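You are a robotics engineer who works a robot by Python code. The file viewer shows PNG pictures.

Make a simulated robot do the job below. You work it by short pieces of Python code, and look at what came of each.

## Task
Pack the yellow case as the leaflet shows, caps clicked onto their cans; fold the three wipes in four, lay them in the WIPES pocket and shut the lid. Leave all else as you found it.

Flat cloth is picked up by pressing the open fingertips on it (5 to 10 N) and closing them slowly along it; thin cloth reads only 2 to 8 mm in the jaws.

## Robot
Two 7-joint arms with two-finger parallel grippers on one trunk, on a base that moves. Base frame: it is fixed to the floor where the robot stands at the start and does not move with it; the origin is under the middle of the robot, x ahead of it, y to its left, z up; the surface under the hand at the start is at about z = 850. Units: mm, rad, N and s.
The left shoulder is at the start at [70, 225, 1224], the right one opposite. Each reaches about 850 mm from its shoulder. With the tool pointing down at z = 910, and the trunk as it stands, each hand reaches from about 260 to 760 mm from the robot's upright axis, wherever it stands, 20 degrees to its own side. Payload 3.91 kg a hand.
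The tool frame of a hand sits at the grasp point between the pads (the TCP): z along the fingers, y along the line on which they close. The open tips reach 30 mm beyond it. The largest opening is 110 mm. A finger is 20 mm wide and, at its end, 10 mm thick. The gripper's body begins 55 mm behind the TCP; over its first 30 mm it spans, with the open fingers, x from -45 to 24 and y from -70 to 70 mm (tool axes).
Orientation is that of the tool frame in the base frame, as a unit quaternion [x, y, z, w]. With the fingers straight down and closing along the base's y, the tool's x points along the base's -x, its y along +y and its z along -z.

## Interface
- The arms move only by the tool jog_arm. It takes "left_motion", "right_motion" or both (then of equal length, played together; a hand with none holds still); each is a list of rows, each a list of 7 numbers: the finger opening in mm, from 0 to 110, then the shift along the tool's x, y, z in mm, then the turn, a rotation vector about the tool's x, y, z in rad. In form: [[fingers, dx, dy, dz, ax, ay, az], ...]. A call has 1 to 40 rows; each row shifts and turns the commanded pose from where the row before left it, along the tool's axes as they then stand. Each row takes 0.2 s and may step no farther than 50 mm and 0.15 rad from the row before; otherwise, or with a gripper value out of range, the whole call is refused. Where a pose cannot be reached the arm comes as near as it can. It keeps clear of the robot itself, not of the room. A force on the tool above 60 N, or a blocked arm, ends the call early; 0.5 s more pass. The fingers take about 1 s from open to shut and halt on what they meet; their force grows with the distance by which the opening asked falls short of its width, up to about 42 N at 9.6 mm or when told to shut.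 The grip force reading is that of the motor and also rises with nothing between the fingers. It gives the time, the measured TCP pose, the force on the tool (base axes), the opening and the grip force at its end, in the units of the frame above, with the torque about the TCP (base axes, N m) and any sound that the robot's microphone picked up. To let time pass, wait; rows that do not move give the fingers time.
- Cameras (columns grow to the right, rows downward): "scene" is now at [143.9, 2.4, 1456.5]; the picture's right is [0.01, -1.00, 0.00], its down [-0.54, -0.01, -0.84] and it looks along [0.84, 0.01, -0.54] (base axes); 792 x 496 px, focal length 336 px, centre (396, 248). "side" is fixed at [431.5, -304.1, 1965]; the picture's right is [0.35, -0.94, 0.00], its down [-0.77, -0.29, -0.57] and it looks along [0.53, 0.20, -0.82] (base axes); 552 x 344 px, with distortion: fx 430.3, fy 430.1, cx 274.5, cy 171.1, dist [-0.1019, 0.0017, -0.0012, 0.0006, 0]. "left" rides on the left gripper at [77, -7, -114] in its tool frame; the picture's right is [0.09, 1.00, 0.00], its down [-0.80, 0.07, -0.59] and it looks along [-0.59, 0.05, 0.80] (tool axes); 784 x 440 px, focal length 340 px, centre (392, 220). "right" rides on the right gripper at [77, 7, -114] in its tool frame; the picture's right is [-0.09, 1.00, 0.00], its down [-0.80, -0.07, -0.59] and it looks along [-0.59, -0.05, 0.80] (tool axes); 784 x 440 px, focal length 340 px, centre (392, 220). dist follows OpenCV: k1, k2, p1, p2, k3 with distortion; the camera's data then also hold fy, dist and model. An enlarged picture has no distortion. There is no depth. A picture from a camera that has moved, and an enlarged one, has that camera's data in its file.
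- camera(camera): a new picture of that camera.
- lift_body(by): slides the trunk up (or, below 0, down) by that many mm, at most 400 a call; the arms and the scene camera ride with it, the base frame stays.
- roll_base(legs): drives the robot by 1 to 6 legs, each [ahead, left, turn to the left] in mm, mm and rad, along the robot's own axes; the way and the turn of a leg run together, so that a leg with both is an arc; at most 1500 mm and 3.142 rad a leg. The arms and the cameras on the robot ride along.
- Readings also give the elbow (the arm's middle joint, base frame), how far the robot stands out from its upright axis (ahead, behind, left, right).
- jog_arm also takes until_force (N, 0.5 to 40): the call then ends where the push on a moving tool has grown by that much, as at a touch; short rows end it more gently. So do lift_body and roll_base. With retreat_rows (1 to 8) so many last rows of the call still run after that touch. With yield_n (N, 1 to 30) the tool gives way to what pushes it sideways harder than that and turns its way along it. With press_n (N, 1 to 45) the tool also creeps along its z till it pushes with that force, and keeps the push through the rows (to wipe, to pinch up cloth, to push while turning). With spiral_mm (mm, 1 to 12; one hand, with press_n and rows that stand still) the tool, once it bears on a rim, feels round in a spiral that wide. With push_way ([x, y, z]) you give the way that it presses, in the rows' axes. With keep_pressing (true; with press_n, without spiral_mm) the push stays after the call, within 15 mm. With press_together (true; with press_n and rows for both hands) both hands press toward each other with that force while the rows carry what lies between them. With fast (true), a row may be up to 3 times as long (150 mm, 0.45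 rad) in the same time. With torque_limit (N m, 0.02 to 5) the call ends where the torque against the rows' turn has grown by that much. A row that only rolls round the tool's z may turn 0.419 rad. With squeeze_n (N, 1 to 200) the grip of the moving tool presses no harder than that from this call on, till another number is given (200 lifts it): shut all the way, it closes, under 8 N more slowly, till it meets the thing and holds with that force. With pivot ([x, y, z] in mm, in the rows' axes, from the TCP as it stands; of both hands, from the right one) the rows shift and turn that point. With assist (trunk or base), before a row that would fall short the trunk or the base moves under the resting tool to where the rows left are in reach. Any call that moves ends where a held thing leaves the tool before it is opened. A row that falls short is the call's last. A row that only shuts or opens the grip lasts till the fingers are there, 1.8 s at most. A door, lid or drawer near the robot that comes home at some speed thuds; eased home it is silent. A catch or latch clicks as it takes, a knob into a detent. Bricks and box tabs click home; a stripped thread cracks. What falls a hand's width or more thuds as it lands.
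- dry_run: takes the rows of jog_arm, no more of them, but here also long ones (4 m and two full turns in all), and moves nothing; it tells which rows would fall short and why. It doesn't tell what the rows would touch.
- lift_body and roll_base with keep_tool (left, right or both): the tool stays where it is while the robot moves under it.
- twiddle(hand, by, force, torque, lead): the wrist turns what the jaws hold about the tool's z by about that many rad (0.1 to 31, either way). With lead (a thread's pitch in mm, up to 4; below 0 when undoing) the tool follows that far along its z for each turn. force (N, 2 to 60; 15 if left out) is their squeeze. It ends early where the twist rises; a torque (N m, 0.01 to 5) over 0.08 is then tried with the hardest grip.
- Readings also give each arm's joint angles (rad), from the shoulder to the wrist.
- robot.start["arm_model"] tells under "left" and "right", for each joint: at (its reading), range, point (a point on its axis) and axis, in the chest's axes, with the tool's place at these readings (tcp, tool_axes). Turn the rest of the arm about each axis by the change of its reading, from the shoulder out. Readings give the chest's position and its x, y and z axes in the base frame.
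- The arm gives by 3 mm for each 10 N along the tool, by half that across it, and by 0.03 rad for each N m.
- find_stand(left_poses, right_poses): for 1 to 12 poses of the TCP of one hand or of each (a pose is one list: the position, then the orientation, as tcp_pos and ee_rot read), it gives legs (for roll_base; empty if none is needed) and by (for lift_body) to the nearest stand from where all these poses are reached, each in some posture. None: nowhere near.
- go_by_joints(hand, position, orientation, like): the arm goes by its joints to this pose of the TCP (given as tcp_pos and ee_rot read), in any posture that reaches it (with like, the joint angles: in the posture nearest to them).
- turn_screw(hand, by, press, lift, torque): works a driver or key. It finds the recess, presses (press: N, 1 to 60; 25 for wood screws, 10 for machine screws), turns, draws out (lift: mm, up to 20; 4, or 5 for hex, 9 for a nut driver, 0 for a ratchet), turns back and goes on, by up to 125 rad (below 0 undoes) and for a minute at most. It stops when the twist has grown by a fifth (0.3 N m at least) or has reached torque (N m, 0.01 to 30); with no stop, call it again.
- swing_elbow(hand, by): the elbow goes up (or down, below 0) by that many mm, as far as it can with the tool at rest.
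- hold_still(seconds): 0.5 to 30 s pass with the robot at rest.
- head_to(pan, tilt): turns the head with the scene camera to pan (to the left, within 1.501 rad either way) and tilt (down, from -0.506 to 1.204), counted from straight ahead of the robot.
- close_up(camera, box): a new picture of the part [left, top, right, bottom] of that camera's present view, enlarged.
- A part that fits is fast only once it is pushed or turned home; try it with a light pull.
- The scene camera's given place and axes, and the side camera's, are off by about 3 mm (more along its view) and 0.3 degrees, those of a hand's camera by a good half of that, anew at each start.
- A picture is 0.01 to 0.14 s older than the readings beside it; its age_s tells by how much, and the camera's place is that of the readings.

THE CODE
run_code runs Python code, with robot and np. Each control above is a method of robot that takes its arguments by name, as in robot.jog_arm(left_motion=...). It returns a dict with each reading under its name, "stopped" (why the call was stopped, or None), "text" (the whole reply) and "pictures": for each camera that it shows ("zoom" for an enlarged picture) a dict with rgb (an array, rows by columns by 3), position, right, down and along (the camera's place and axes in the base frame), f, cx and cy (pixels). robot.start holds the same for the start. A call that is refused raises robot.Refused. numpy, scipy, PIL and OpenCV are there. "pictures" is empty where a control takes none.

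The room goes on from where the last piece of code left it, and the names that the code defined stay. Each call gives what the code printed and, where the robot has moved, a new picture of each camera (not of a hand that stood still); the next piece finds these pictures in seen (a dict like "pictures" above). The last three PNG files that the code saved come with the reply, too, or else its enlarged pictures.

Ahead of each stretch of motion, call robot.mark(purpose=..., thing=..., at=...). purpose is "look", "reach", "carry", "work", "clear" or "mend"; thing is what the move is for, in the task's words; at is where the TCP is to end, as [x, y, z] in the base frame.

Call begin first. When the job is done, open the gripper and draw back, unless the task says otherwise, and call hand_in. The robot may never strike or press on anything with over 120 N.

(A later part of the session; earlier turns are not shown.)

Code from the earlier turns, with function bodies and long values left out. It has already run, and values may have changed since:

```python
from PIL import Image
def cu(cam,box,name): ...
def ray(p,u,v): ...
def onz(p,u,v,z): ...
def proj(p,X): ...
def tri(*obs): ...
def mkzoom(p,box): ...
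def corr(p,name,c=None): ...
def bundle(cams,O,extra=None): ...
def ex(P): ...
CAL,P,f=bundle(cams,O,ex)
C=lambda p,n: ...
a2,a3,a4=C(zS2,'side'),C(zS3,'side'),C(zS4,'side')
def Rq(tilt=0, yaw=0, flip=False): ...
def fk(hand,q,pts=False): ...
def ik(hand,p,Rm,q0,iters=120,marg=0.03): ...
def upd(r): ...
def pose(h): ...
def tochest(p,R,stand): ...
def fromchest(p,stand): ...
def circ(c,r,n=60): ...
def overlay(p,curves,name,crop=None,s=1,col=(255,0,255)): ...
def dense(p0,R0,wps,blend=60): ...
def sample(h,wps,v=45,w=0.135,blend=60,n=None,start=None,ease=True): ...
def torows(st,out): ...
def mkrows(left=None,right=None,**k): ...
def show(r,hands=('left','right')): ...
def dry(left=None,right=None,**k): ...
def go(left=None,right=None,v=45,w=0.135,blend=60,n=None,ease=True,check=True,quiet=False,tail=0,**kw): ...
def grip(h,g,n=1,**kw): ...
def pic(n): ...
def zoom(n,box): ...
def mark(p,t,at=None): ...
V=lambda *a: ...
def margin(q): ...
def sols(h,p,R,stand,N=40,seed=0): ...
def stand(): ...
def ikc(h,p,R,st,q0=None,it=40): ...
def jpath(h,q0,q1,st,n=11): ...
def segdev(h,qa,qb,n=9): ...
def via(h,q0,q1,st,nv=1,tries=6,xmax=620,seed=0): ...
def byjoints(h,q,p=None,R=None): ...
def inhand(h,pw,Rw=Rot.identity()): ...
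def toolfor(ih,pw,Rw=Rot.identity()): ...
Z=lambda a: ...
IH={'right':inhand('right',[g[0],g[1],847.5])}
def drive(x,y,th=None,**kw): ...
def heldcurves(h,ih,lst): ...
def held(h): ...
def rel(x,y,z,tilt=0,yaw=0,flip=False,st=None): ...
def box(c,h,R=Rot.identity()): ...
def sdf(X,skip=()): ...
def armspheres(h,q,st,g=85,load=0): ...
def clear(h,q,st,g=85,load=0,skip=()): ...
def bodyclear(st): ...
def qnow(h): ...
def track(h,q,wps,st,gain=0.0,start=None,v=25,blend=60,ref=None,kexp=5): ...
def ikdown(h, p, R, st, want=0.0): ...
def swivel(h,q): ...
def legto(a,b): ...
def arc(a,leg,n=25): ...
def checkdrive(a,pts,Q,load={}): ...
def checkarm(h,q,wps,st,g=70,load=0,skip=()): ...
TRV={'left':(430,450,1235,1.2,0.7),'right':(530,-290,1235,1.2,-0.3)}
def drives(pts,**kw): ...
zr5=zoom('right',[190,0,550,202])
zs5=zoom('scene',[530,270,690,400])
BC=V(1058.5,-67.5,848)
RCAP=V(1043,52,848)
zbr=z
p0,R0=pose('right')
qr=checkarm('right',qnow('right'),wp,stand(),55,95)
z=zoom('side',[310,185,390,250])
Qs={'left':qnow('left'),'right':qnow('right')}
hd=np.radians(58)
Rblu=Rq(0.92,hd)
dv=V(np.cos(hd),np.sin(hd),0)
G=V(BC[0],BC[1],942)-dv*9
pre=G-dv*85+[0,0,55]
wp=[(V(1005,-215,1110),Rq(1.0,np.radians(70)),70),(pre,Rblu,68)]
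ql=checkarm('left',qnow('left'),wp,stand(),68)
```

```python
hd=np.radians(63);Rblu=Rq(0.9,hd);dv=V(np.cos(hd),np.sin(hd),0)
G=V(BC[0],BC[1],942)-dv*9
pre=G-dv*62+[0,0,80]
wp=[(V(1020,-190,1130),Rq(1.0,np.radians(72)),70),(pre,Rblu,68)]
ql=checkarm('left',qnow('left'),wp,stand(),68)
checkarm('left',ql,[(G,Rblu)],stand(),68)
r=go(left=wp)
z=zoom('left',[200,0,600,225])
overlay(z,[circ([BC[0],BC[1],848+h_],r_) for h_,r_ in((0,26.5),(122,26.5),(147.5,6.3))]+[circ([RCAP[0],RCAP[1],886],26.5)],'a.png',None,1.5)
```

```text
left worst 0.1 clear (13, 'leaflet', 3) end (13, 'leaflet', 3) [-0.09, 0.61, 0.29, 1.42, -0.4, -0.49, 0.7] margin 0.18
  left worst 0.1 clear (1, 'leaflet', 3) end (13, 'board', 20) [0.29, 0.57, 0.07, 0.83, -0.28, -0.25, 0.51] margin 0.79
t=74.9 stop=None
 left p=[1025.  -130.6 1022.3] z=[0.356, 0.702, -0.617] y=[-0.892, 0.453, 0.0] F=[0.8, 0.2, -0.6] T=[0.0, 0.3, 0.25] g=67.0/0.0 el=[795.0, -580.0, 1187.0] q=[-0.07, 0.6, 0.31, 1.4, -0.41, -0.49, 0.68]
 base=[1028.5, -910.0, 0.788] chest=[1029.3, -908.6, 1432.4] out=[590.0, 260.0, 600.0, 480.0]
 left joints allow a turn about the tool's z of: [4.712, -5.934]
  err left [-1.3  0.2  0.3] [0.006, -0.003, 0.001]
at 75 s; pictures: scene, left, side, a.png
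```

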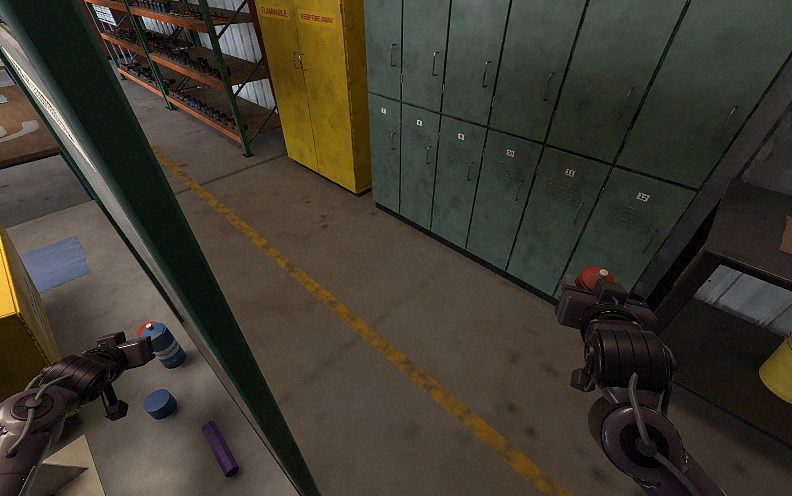

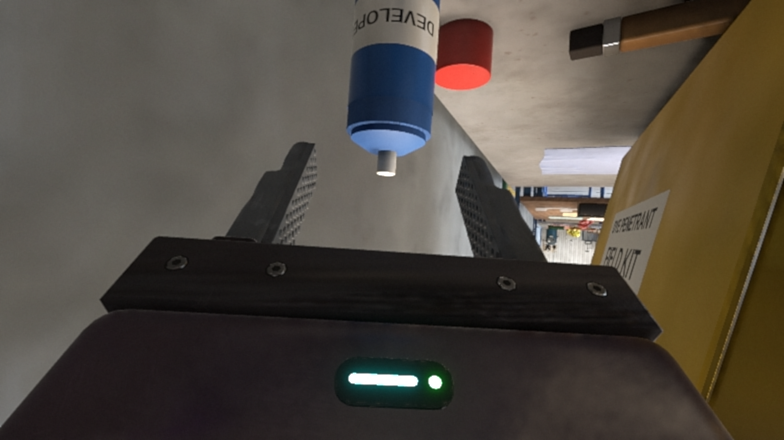

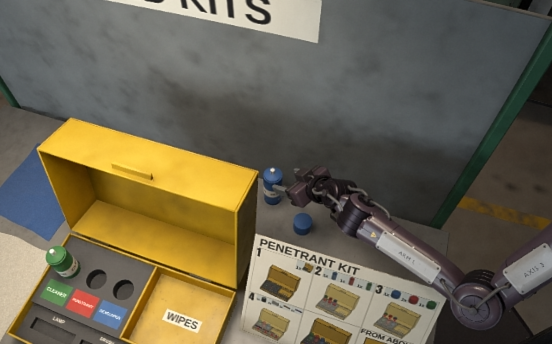

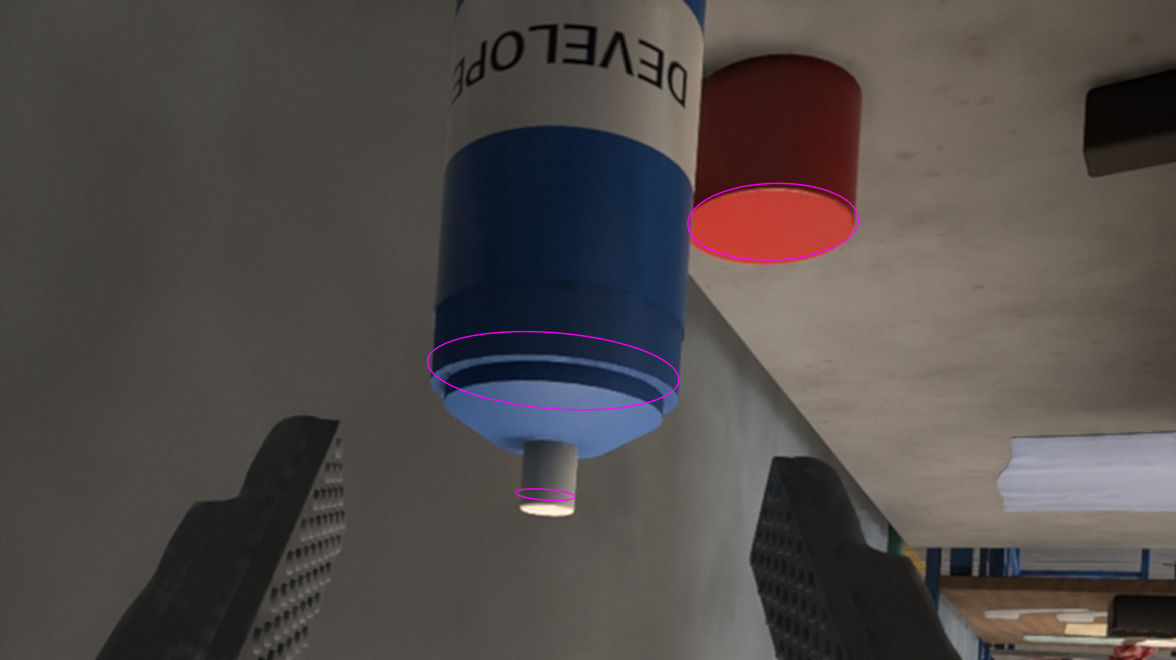

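```python
zbl=zoom('left',[540,0,780,135]);Image.fromarray(zbl['rgb']).save('b.png');zcapL=z
print(tri((zcapL,547/1.5,509/1.5),(zr5,154,407),(a2,216,69)),tri((zcapL,773/1.5,225/1.5),(zbr,254/1.5,369/1.5),(zs5,379,142)))
r=go(left=[(G,Rblu,68)],v=28,until_force=12)
r=grip('left',0,squeeze_n=35)
IH['left']=inhand('left',BC);print(IH['left'][0])
z=zoom('left',[250,0,550,260])
overlay(z,heldcurves('left',IH['left'],[(0,26.5),(50,26.5),(85,26.5),(122,26.5)]),'a.png',None,1.5)
```

```text
(array([1058.3,  -68. ,  997.9]), [0.9, 0.9, 0.5]) (array([1043.3,   49.7,  886.8]), [1.3, 2.6, 1.4])
t=79.4 stop=None
 left p=[1055.   -75.6  941.5] z=[0.354, 0.696, -0.625] y=[-0.89, 0.455, 0.002] F=[1.8, -0.3, 0.1] T=[-0.02, 0.32, 0.29] g=67.0/0.0 el=[871.0, -523.0, 1197.0] q=[0.31, 0.56, 0.1, 0.82, -0.29, -0.26, 0.48]
 base=[1028.5, -910.0, 0.788] chest=[1030.2, -907.5, 1432.4] out=[650.0, 260.0, 620.0, 480.0]
 left joints allow a turn about the tool's z of: [5.411, -5.585]
  err left [ 0.6 -0.1 -0.5] [-0.002, 0.004, -0.001]
t=80.7 stop=None
 left p=[1055.5  -75.6  941.1] z=[0.354, 0.693, -0.628] y=[-0.891, 0.455, -0.001] F=[1.6, -0.8, -0.7] T=[0.0, 0.38, 0.15] g=52.3/32.6 el=[872.0, -522.0, 1197.0] q=[0.31, 0.56, 0.1, 0.81, -0.29, -0.26, 0.48]
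 base=[1028.5, -910.0, 0.788] chest=[1029.9, -907.5, 1432.4] out=[650.0, 260.0, 620.0, 480.0]
 left joints allow a turn about the tool's z of: [5.411, -5.585]
[67.1  1.1 65.1]
at 81 s; pictures: scene, left, side, b.png, a.png
```

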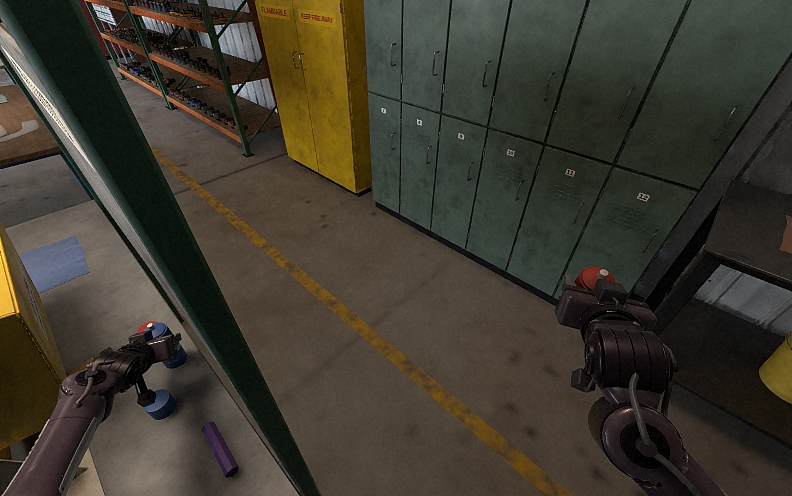

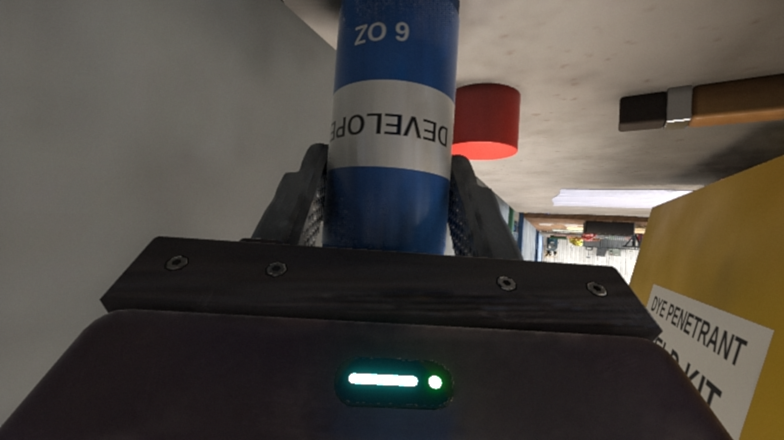

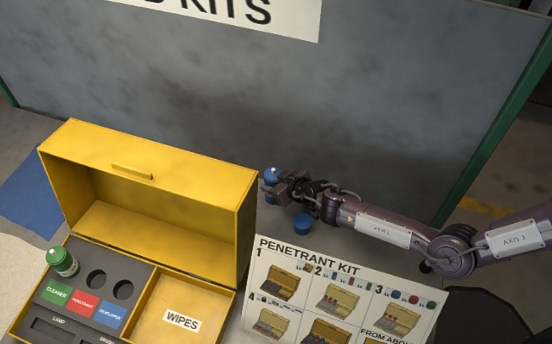

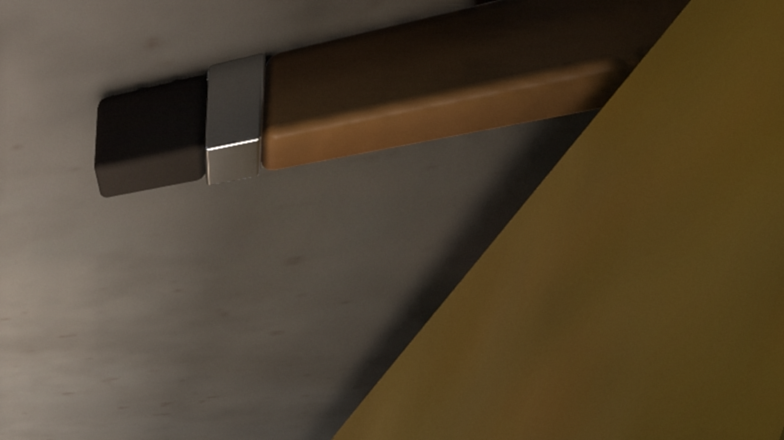

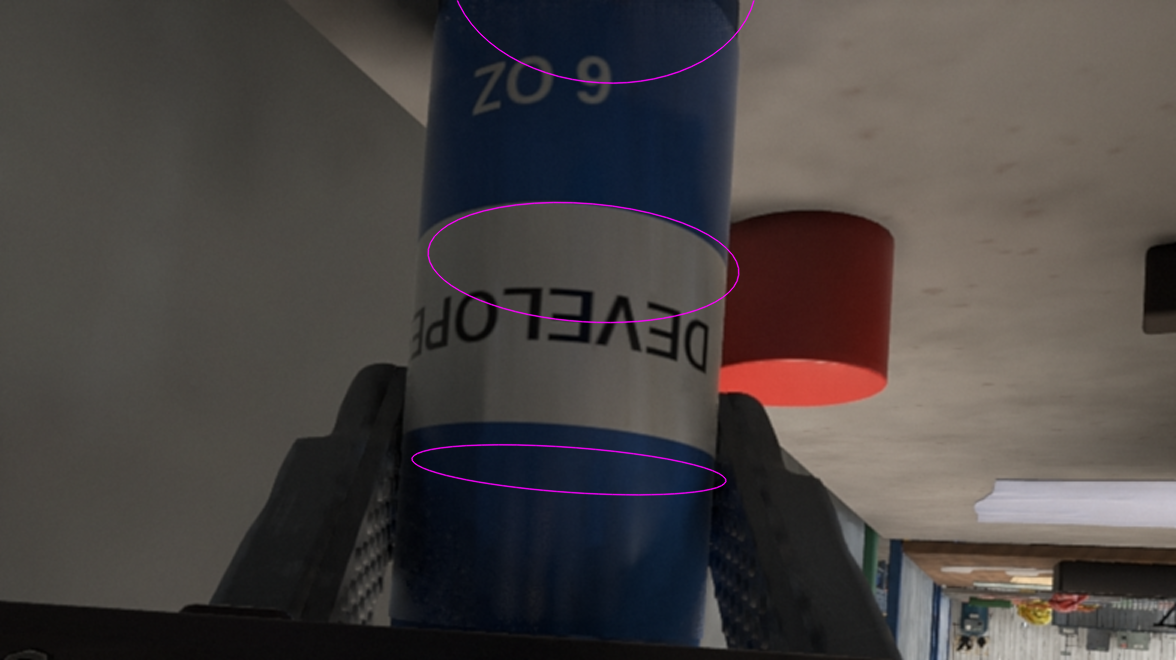

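```python
for h in('left','right'):
    v_=IH[h][0].copy();v_[1]=0;IH[h]=(v_,IH[h][1])
def canpose(h,c,z,heading):
    # tool pose that stands the held can upright at c with its foot at z, the hand pointing along heading
    zt=IH[h][1].inv().apply([0,0,1]);return toolfor(IH[h],V(c[0],c[1],z),Z(heading-np.arctan2(zt[1],zt[0])))
p0,R0=pose('left');TRV['left']=(420,460,1250,1.2,0.72)
wp=[(p0+[-10,-20,70],R0,0),(V(1020,-200,1180),Rq(1.05,np.radians(75))),rel(*TRV['left'])]
ql=checkarm('left',qnow('left'),wp,stand(),55,95)
Qs={'left':ql,'right':qnow('right')}
stF=checkdrive(stand(),[(90,-800,0),(20,255,0)],Qs,{'right':95,'left':95})
Hb,Hr,Hg=P['hole_b'],P['hole_r'],P['hole_g']
q=checkarm('left',ql,[canpose('left',Hb+[-60,20,0],1040,-0.3),canpose('left',Hb,915,-0.35),canpose('left',Hb,863,-0.35)],stF,55)
q=checkarm('right',Qs['right'],[canpose('right',Hr+[-60,0,0],1040,0.03),canpose('right',Hr,915,0.05),canpose('right',Hr,863,0.05)],stF,55)
mark('carry','blue can',canpose('left',Hb,863,-0.35)[0])
r=go(left=wp)
checkdrive(stand(),[(90,-800,0),(20,255,0)],{'left':qnow('left'),'right':qnow('right')},{'right':95,'left':95})
```

```text
left worst 0.2 clear (1, 'leaflet', 3) end (60, 'board', 12) [-0.69, 0.9, 0.2, 2.42, 0.89, -1.12, 0.48] margin 0.09
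 to (90, -800) leg [-846.09, 474.02, -0.79] body (46, 'legR') {'left': (38, 'leaflet', 26), 'right': (292, 'board', 9)}
 to (20, 255) leg [-70.0, 1055.0, 0.0] body (57, 'legR') {'left': (246, 'case', 26), 'right': (222, 'lid', 23)}
  left worst 0.2 clear (24, 'case', 23) end (24, 'case', 23) [0.27, -0.18, -0.55, 1.08, 0.21, -0.52, 0.04] margin 0.05
  right worst 0.1 clear (21, 'case', 11) end (21, 'case', 11) [0.31, -0.06, -0.78, 1.1, 0.52, -0.55, 0.32] margin 0.21
t=83.6 stop=None
 left p=[ 997.3 -289.  1249.9] z=[0.061, 0.931, -0.36] y=[-0.998, 0.064, -0.004] F=[1.0, -0.7, -3.0] T=[0.14, 0.34, 0.26] g=52.3/32.7 el=[679.0, -610.0, 1274.0] q=[-0.67, 0.88, 0.22, 2.42, 0.86, -1.11, 0.48]
 base=[1028.5, -910.0, 0.788] chest=[1029.1, -909.0, 1432.5] out=[550.0, 260.0, 540.0, 480.0]
 left joints allow a turn about the tool's z of: [4.014, -2.618]
  err left [-1.3 -1.2 -0.1] [0.003, -0.004, -0.002]
 to (90, -800) leg [-846.09, 474.02, -0.79] body (46, 'legR') {'left': (41, 'leaflet', 26), 'right': (292, 'board', 9)}
 to (20, 255) leg [-70.0, 1055.0, 0.0] body (57, 'legR') {'left': (249, 'case', 26), 'right': (221, 'lid', 23)}
at 84 s; pictures: scene, left, side
```

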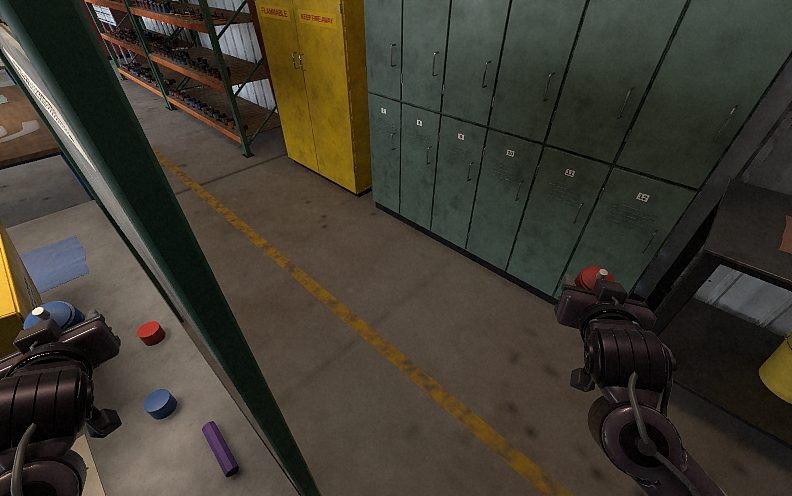

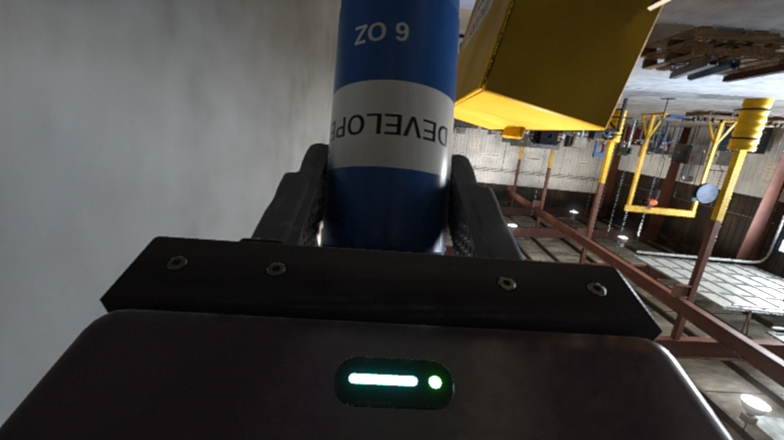

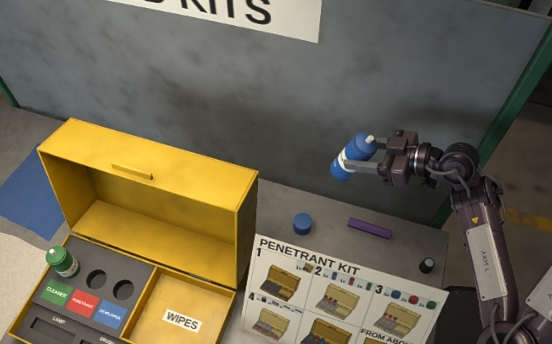

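```python
zs7=zoom('scene',[100,310,300,490]);Image.fromarray(zs7['rgb']).save('b.png')
z=zoom('side',[315,120,395,190]);overlay(z,heldcurves('left',IH['left'],[(0,26.5),(124,26.5),(149,6.3)]),'a.png',None,1.5)
checkdrive(stand(),[(50,-840,0),(20,245,0)],{'left':qnow('left'),'right':qnow('right')},{'right':95,'left':95})
r=drives([(50,-840,0),(20,245,0)])
```

```text
to (50, -840) leg [-899.76, 451.87, -0.79] body (66, 'board') {'left': (41, 'leaflet', 26), 'right': (295, 'board', 9)}
 to (20, 245) leg [-30.0, 1085.0, 0.0] body (90, 'legR') {'left': (249, 'case', 26), 'right': (224, 'lid', 23)}
t=94.7 stop=None
 left p=[ 413.2  687.6 1249.9] z=[0.688, 0.632, -0.358] y=[-0.677, 0.736, -0.002] F=[1.9, -1.7, -5.6] T=[0.53, -0.11, 0.41] g=52.3/32.8 el=[-38.0, 678.0, 1275.0] q=[-0.67, 0.89, 0.21, 2.42, 0.87, -1.11, 0.48]
 right p=[ 521.8  -90.8 1239.3] z=[0.883, -0.298, -0.363] y=[0.319, 0.948, -0.002] F=[1.9, 0.6, -4.1] T=[-0.21, 0.21, -0.16] g=52.5/32.2 el=[64.0, -188.0, 1195.0] q=[-0.16, 0.67, -0.25, 2.32, 0.72, -1.03, 0.24]
 base=[2.2, 219.6, 0.021] chest=[6.6, 218.3, 1432.5] out=[550.0, 260.0, 540.0, 480.0]
 cut short: leg 1
at 95 s; pictures: scene, right, left, side, b.png, a.png
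```

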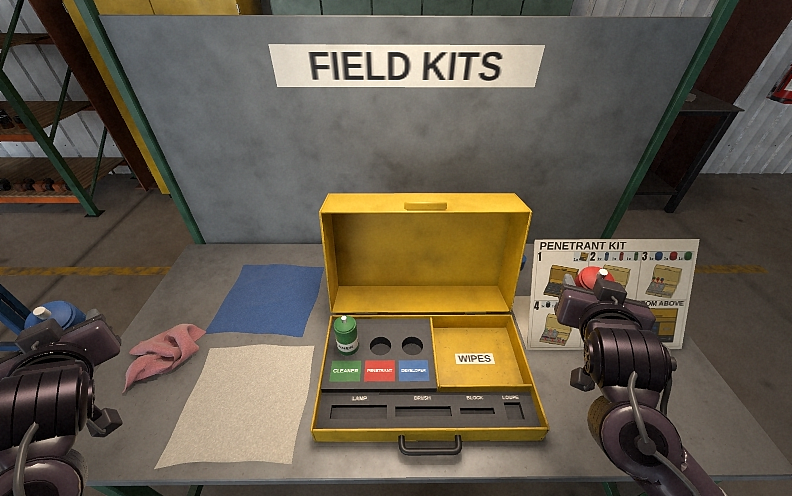

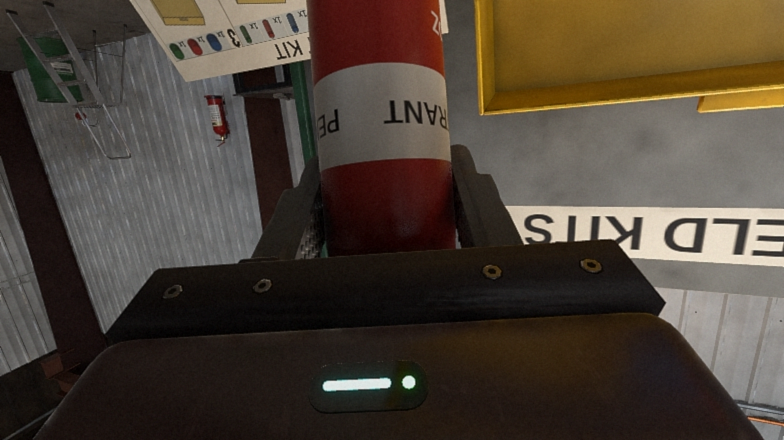

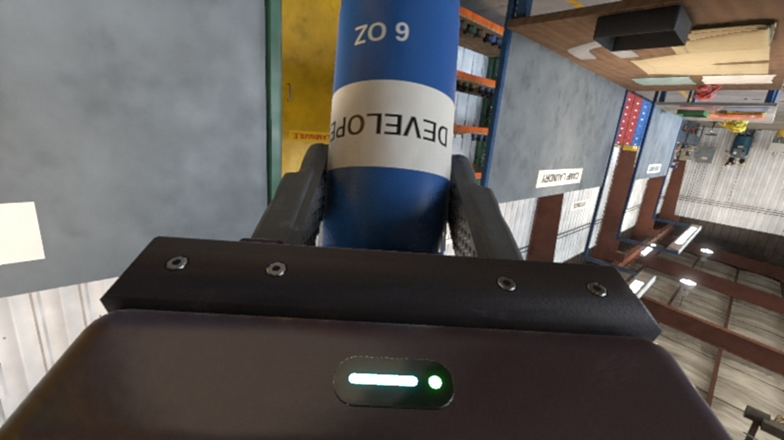

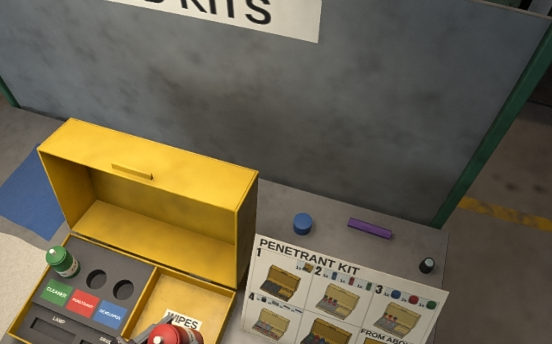

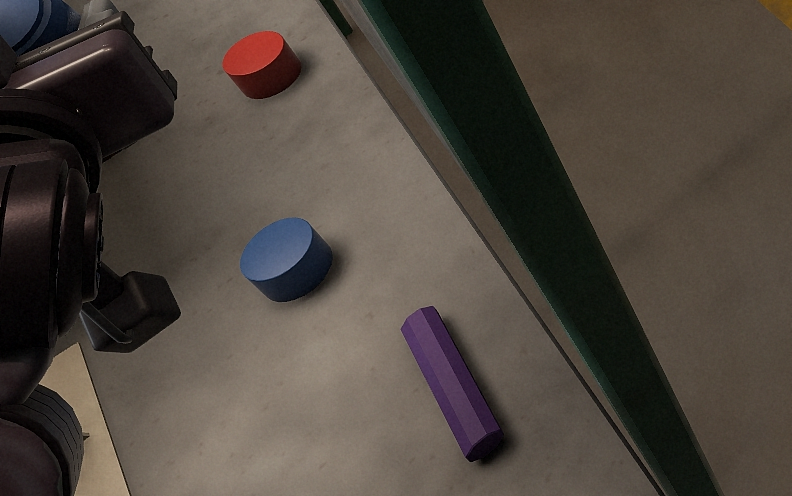

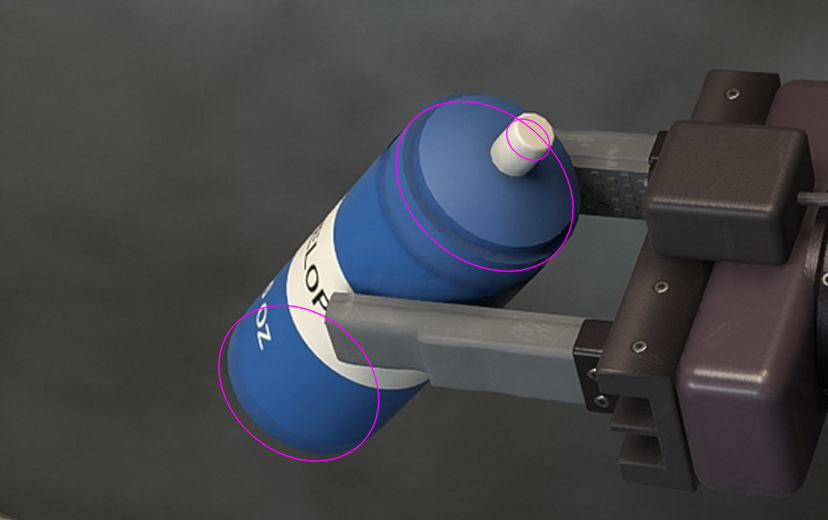

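```python
a=canpose('left',Hb+[-70,60,0],1060,-0.15);b=canpose('left',Hb,950,-0.3);c=canpose('left',Hb,906,-0.3)
checkarm('left',qnow('left'),[a,b,c,canpose('left',Hb,863,-0.3)],stand(),55)
r=go(left=[a,b,c],blend=[90,25],tail=1)
print(held('left')[0],held('left')[1].as_rotvec().round(3).tolist())
hc=[circ(P[k],27.5) for k in('hole_g','hole_r','hole_b')]
def zoomat(n,X,half):
    p=pic(n);u,v=proj(p,X);H,W=p['rgb'].shape[:2];hw=half*W/H
    u=np.clip(u,hw,W-hw);v=np.clip(v,half,H-half);return zoom(n,[u-hw,v-half,u+hw,v+half])
overlay(zoomat('side',Hb+[0,0,20],32),hc+heldcurves('left',IH['left'],[(0,26.5),(124,26.5),(149,6.3)]),'a.png',None,1.6)
overlay(zoomat('scene',Hb+[0,0,20],42),hc+heldcurves('left',IH['left'],[(0,26.5),(124,26.5),(149,6.3)]),'b.png',None,1.2)
```

```text
left worst 1.2 clear (24, 'case', 23) end (24, 'case', 23) [0.38, -0.04, -0.73, 1.06, 0.17, -0.55, 0.33] margin 0.05
t=99.1 stop=None
 left p=[628.9 190.  999.5] z=[0.743, -0.231, -0.628] y=[0.294, 0.956, -0.004] F=[-0.4, -1.0, -1.7] T=[0.29, 0.31, 0.05] g=52.3/32.5 el=[168.0, 406.0, 1152.0] q=[0.28, -0.1, -0.56, 1.24, 0.18, -0.65, 0.09]
 base=[2.1, 219.7, 0.021] chest=[8.4, 216.4, 1432.8] out=[660.0, 260.0, 280.0, 490.0]
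 left joints allow a turn about the tool's z of: [5.585, 0.0]
  err left [-0.1  1.1  0.4] [-0.003, 0.002, 0.001]
[636.9 187.1 906.4] [-0.004, -0.001, -1.397]
at 99 s; pictures: scene, left, side, a.png, b.png
```

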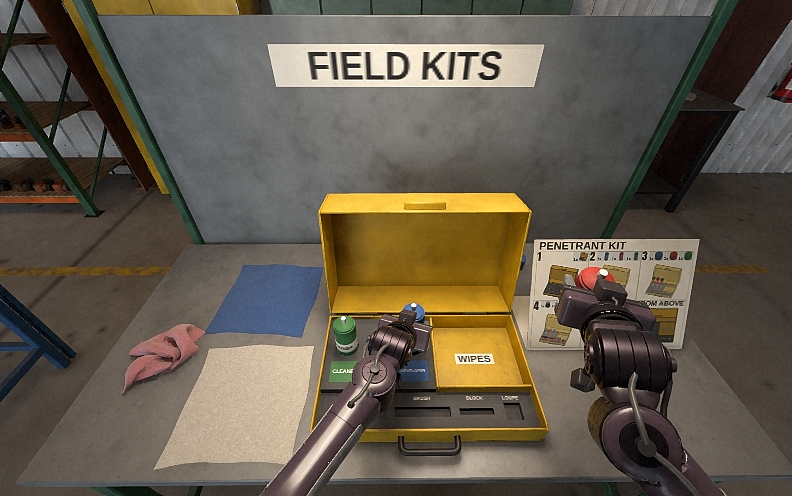

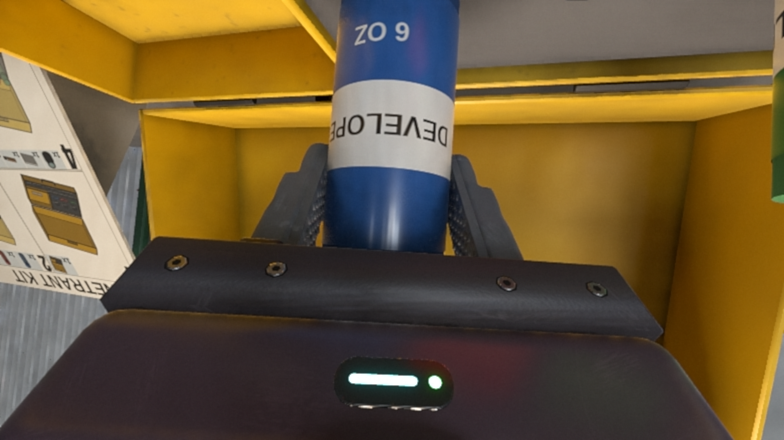

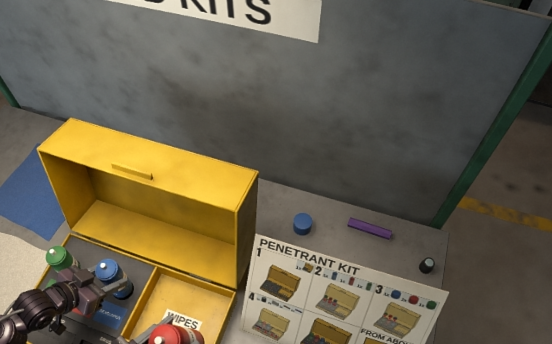

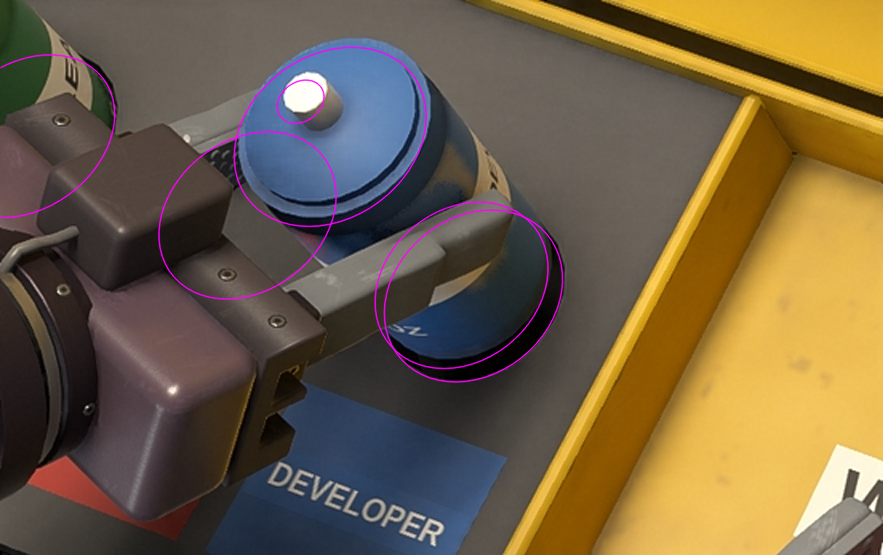

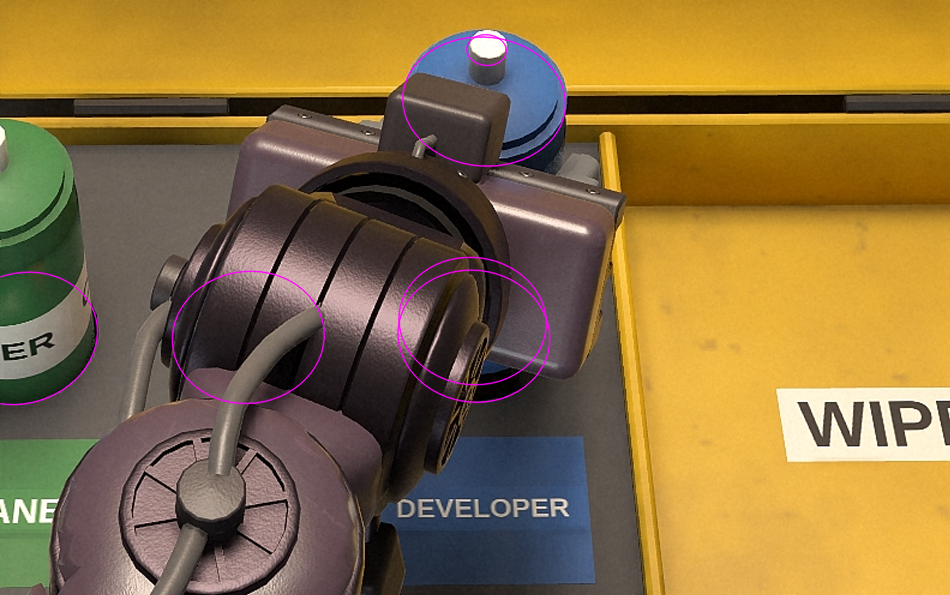

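```python
Hc=Hb+[-1.3,0,0]
r=go(left=[canpose('left',Hc,901,-0.3),canpose('left',Hc,859,-0.3)],v=8,blend=0,until_force=7,ease=False)
print(held('left')[0])
```

```text
t=101.8 stop=stopped in row 6 (left hand): the force on the tool changed by as much as was asked; the commanded pose now lies on the row's line, as far along as the tool got
 left p=[628.3 188.2 957.3] z=[0.743, -0.225, -0.631] y=[0.292, 0.956, 0.003] F=[3.1, -0.6, -1.3] T=[0.16, 0.59, 0.02] g=52.3/32.6 el=[174.0, 400.0, 1155.0] q=[0.3, -0.12, -0.56, 1.09, 0.18, -0.53, 0.11]
 base=[2.2, 219.7, 0.021] chest=[8.9, 216.2, 1432.8] out=[660.0, 260.0, 280.0, 490.0]
 left joints allow a turn about the tool's z of: [5.585, 0.0]
 stopped in row 6 (left hand): the force on the tool changed by as much as was asked; the commanded pose now lies on the row's line, as far along as the tool got
  err left [ 0.6 -0.7  5.2] [0.005, 0.003, 0.003]
[636.2 186.1 864.2]
at 102 s; pictures: scene, left, side
```

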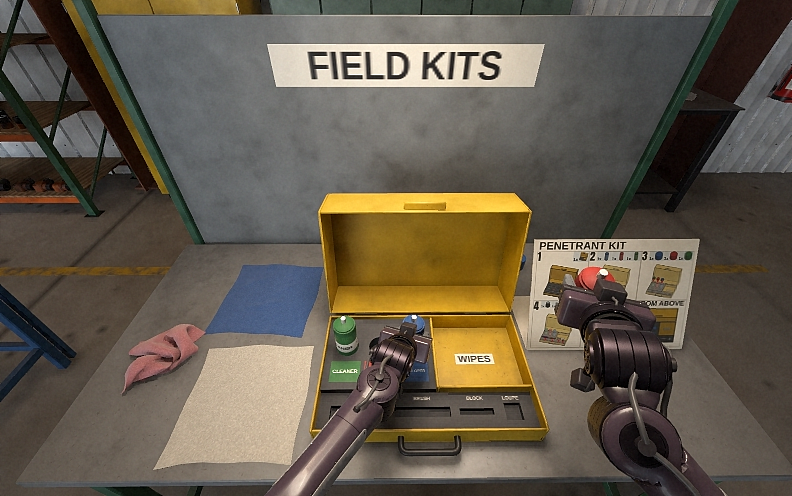

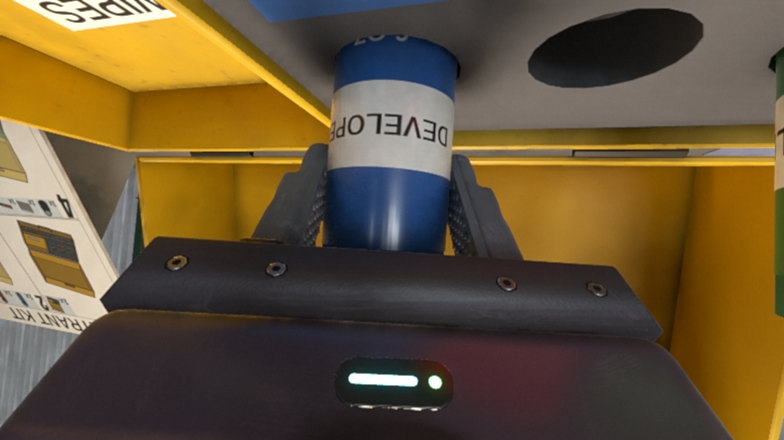

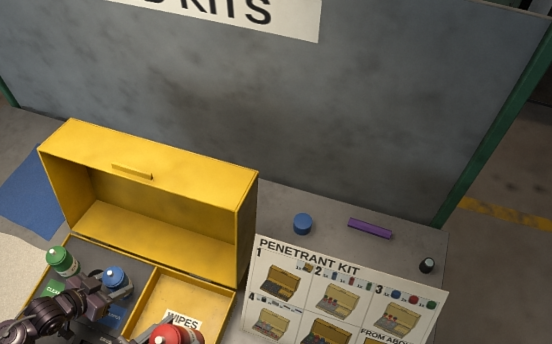

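```python
p0,R0=pose('left');zt=R0.as_matrix()[:,2]
TRV['left']=(430,450,1240,1.2,0.7)
wl=[(p0-zt*100+[0,0,15],R0,72),rel(*TRV['left'])]
a=canpose('right',Hr+[-75,-110,0],1070,0.0);b=canpose('right',Hr+[-10,0,0],1010,0.03);c=canpose('right',Hr,906,0.03)
checkarm('left',qnow('left'),wl,stand(),72);checkarm('right',qnow('right'),[a,b,c,canpose('right',Hr,863,0.03)],stand(),55)
mark('clear','blue can',rel(*TRV['left'])[0])
r=grip('left',72)
r=go(left=wl,right=[a],blend=70)
mark('carry','red can',canpose('right',Hr,863,0.03)[0])
r=go(right=[b,c],blend=40,tail=1)
print(held('right')[0],held('right')[1].as_rotvec().round(3).tolist())
cc=heldcurves('right',IH['right'],[(0,26.5),(124,26.5),(149,6.3)])
overlay(zoomat('side',Hr+[0,0,40],32),hc+cc,'a.png',None,1.6)
overlay(zoomat('scene',Hr+[0,0,40],42),hc+cc,'b.png',None,1.2)
```

```text
left worst 0.1 clear (47, 'case', 20) end (329, 'table', 11) [-0.45, 0.51, 0.11, 2.4, 0.89, -0.99, 0.06] margin 0.12
  right worst 0.1 clear (21, 'case', 11) end (21, 'case', 11) [0.41, -0.15, -0.82, 0.92, 0.56, -0.54, 0.39] margin 0.21
t=102.5 stop=None
 left p=[628.1 188.1 957.6] z=[0.742, -0.225, -0.631] y=[0.294, 0.956, 0.004] F=[2.7, -0.9, 1.0] T=[0.25, 0.59, 0.11] g=72.3/0.1 el=[174.0, 399.0, 1155.0] q=[0.3, -0.13, -0.56, 1.09, 0.18, -0.54, 0.11]
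 base=[2.1, 219.7, 0.021] chest=[8.0, 216.3, 1432.9] out=[670.0, 260.0, 280.0, 490.0]
 left joints allow a turn about the tool's z of: [5.585, 0.0]
t=106.9 stop=None
 left p=[ 422.   680.6 1236. ] z=[0.704, 0.61, -0.362] y=[-0.657, 0.753, -0.008] F=[-0.2, -1.9, -2.6] T=[0.61, -0.17, 0.36] g=72.3/0.1 el=[-36.0, 581.0, 1186.0] q=[-0.46, 0.47, 0.16, 2.39, 0.79, -0.97, 0.11]
 right p=[ 558.2  160.3 1165.6] z=[0.814, 0.002, -0.581] y=[0.002, 1.0, 0.005] F=[2.5, 0.2, -4.5] T=[-0.06, 0.13, 0.17] g=52.5/32.2 el=[188.0, -67.0, 1160.0] q=[0.33, 0.27, -0.9, 1.93, 1.01, -1.17, -0.07]
 base=[2.1, 219.7, 0.021] chest=[7.1, 219.9, 1433.1] out=[580.0, 260.0, 510.0, 360.0]
 left joints allow a turn about the tool's z of: [4.014, -1.571]
 right joints allow a turn about the tool's z of: [1.222, -6.283]
  err left [-0.7  2.  -4. ] [-0.006, -0.006, -0.004]
  err right [-0.5  2.6  0.5] [0.002, 0.0, 0.0]
t=109.2 stop=None
 right p=[ 634.6  266.9 1001.3] z=[0.813, 0.018, -0.582] y=[-0.022, 1.0, -0.0] F=[3.5, 1.4, -4.2] T=[-0.18, 0.43, 0.01] g=52.5/32.0 el=[204.0, 49.0, 1165.0] q=[0.39, -0.12, -0.81, 1.09, 0.61, -0.66, 0.29]
 base=[2.1, 219.7, 0.021] chest=[7.7, 221.0, 1433.1] out=[660.0, 260.0, 510.0, 280.0]
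 right joints allow a turn about the tool's z of: [0.0, -6.109]
  err right [ 0.9 -0.8  0.2] [-0.003, 0.002, -0.005]
[635.5 266.9 906.2] [-0.004, -0.001, -1.614]
at 109 s; pictures: scene, right, left, side, a.png, b.png
```

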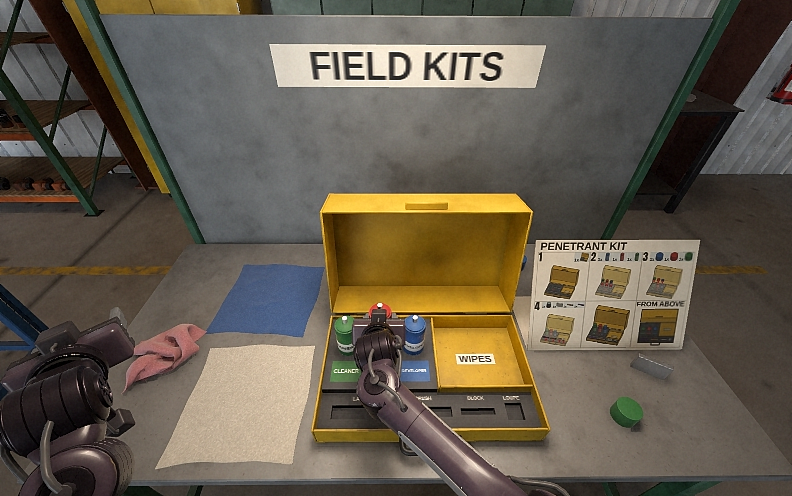

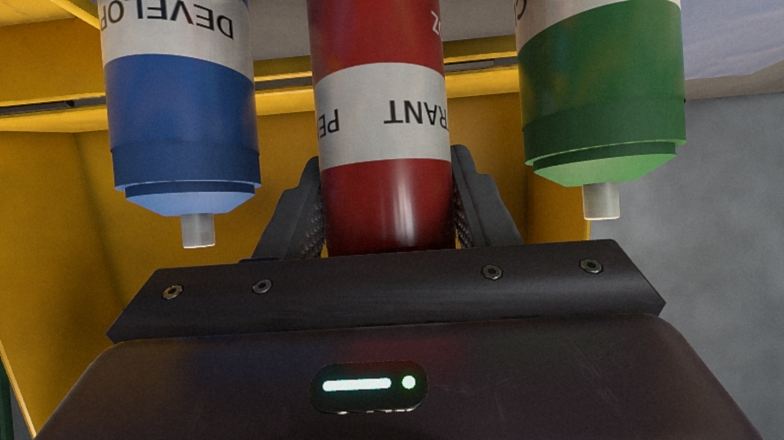

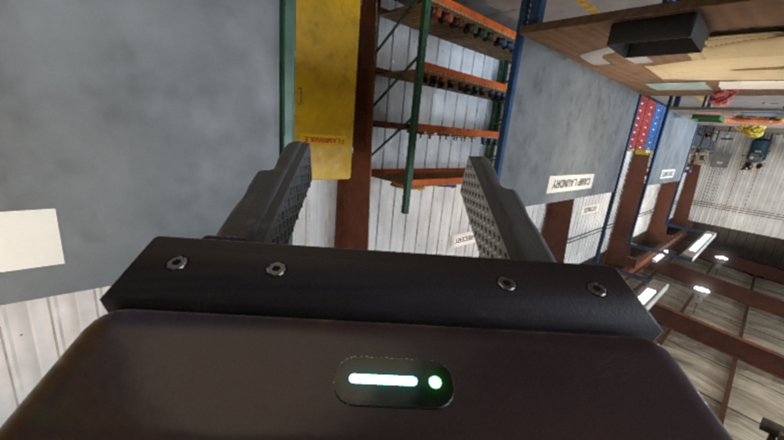

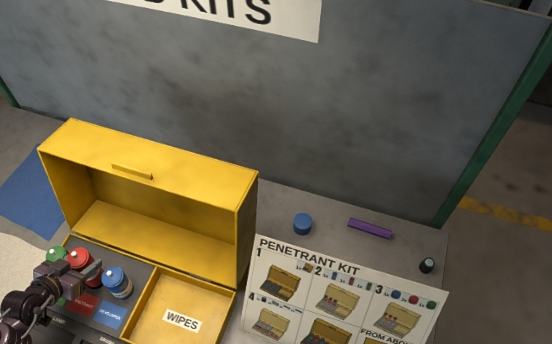

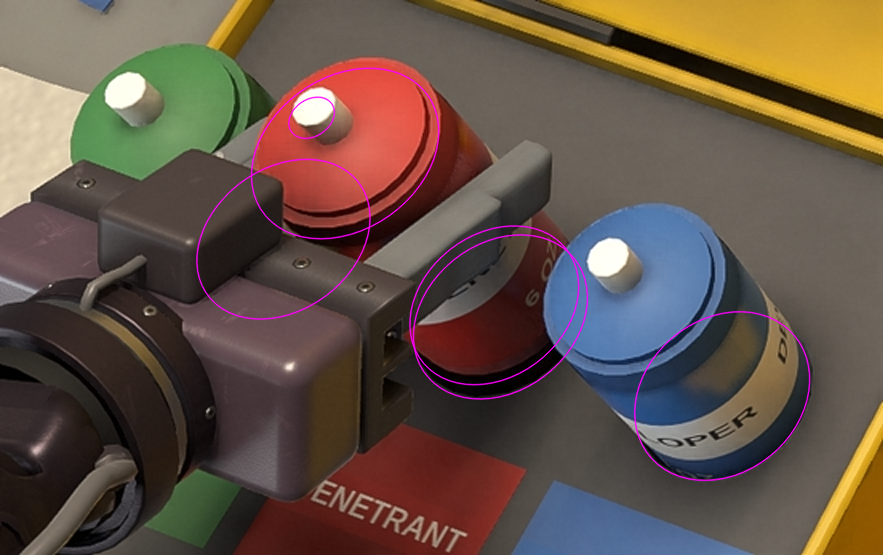

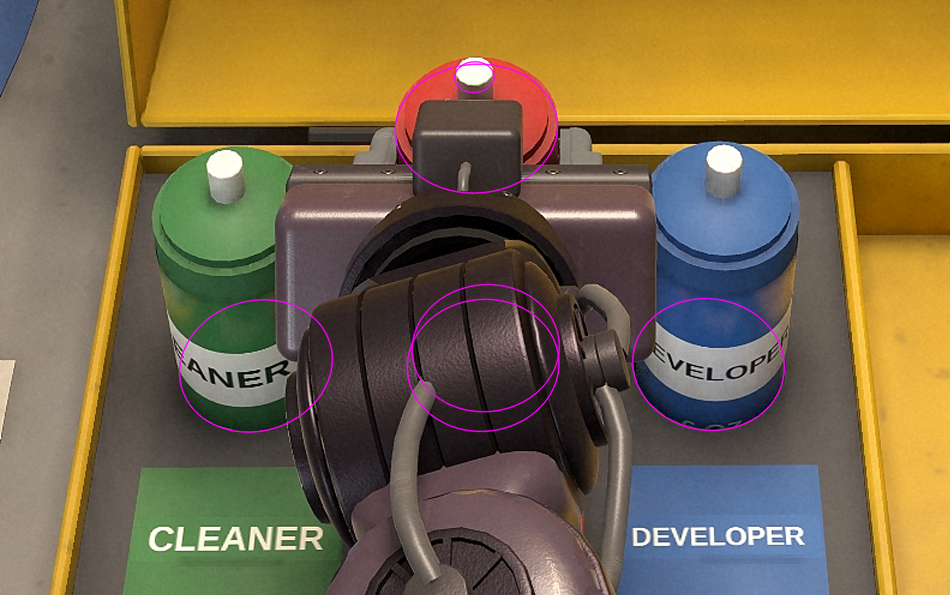

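```python
pr8=pic('right')
Hc=Hr+[-1.3,0,0]
r=go(right=[canpose('right',Hc,901,0.03),canpose('right',Hc,859,0.03)],v=8,blend=0,until_force=7,ease=False)
print(held('right')[0])
assert held('right')[0][2]<868
pr9=pic('right')
mark('clear','red can',[540,260,1040])
r=grip('right',63)
```

```text
t=111.8 stop=stopped in row 6 (right hand): the force on the tool changed by as much as was asked; the commanded pose now lies on the row's line, as far along as the tool got
 right p=[632.4 266.9 958.9] z=[0.815, 0.027, -0.578] y=[-0.03, 1.0, 0.005] F=[2.7, 1.0, -3.3] T=[-0.05, 0.36, -0.06] g=52.5/32.2 el=[211.0, 48.0, 1169.0] q=[0.42, -0.12, -0.87, 0.94, 0.56, -0.57, 0.44]
 base=[2.2, 219.7, 0.021] chest=[8.0, 221.0, 1433.2] out=[660.0, 260.0, 510.0, 280.0]
 right joints allow a turn about the tool's z of: [0.0, -5.934]
 stopped in row 6 (right hand): the force on the tool changed by as much as was asked; the commanded pose now lies on the row's line, as far along as the tool got
  err right [ 0.  -0.8  4.8] [0.002, -0.003, 0.002]
[633.7 267.4 863.8]
t=112.5 stop=None
 right p=[632.7 267.1 959.3] z=[0.815, 0.028, -0.579] y=[-0.031, 1.0, 0.004] F=[1.1, 1.3, -1.8] T=[-0.03, 0.14, -0.19] g=63.4/0.2 el=[212.0, 49.0, 1169.0] q=[0.43, -0.12, -0.87, 0.93, 0.56, -0.57, 0.44]
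 base=[2.1, 219.7, 0.021] chest=[7.3, 220.9, 1433.3] out=[660.0, 260.0, 510.0, 280.0]
 right joints allow a turn about the tool's z of: [0.0, -5.934]
at 113 s; pictures: scene, right, side
```

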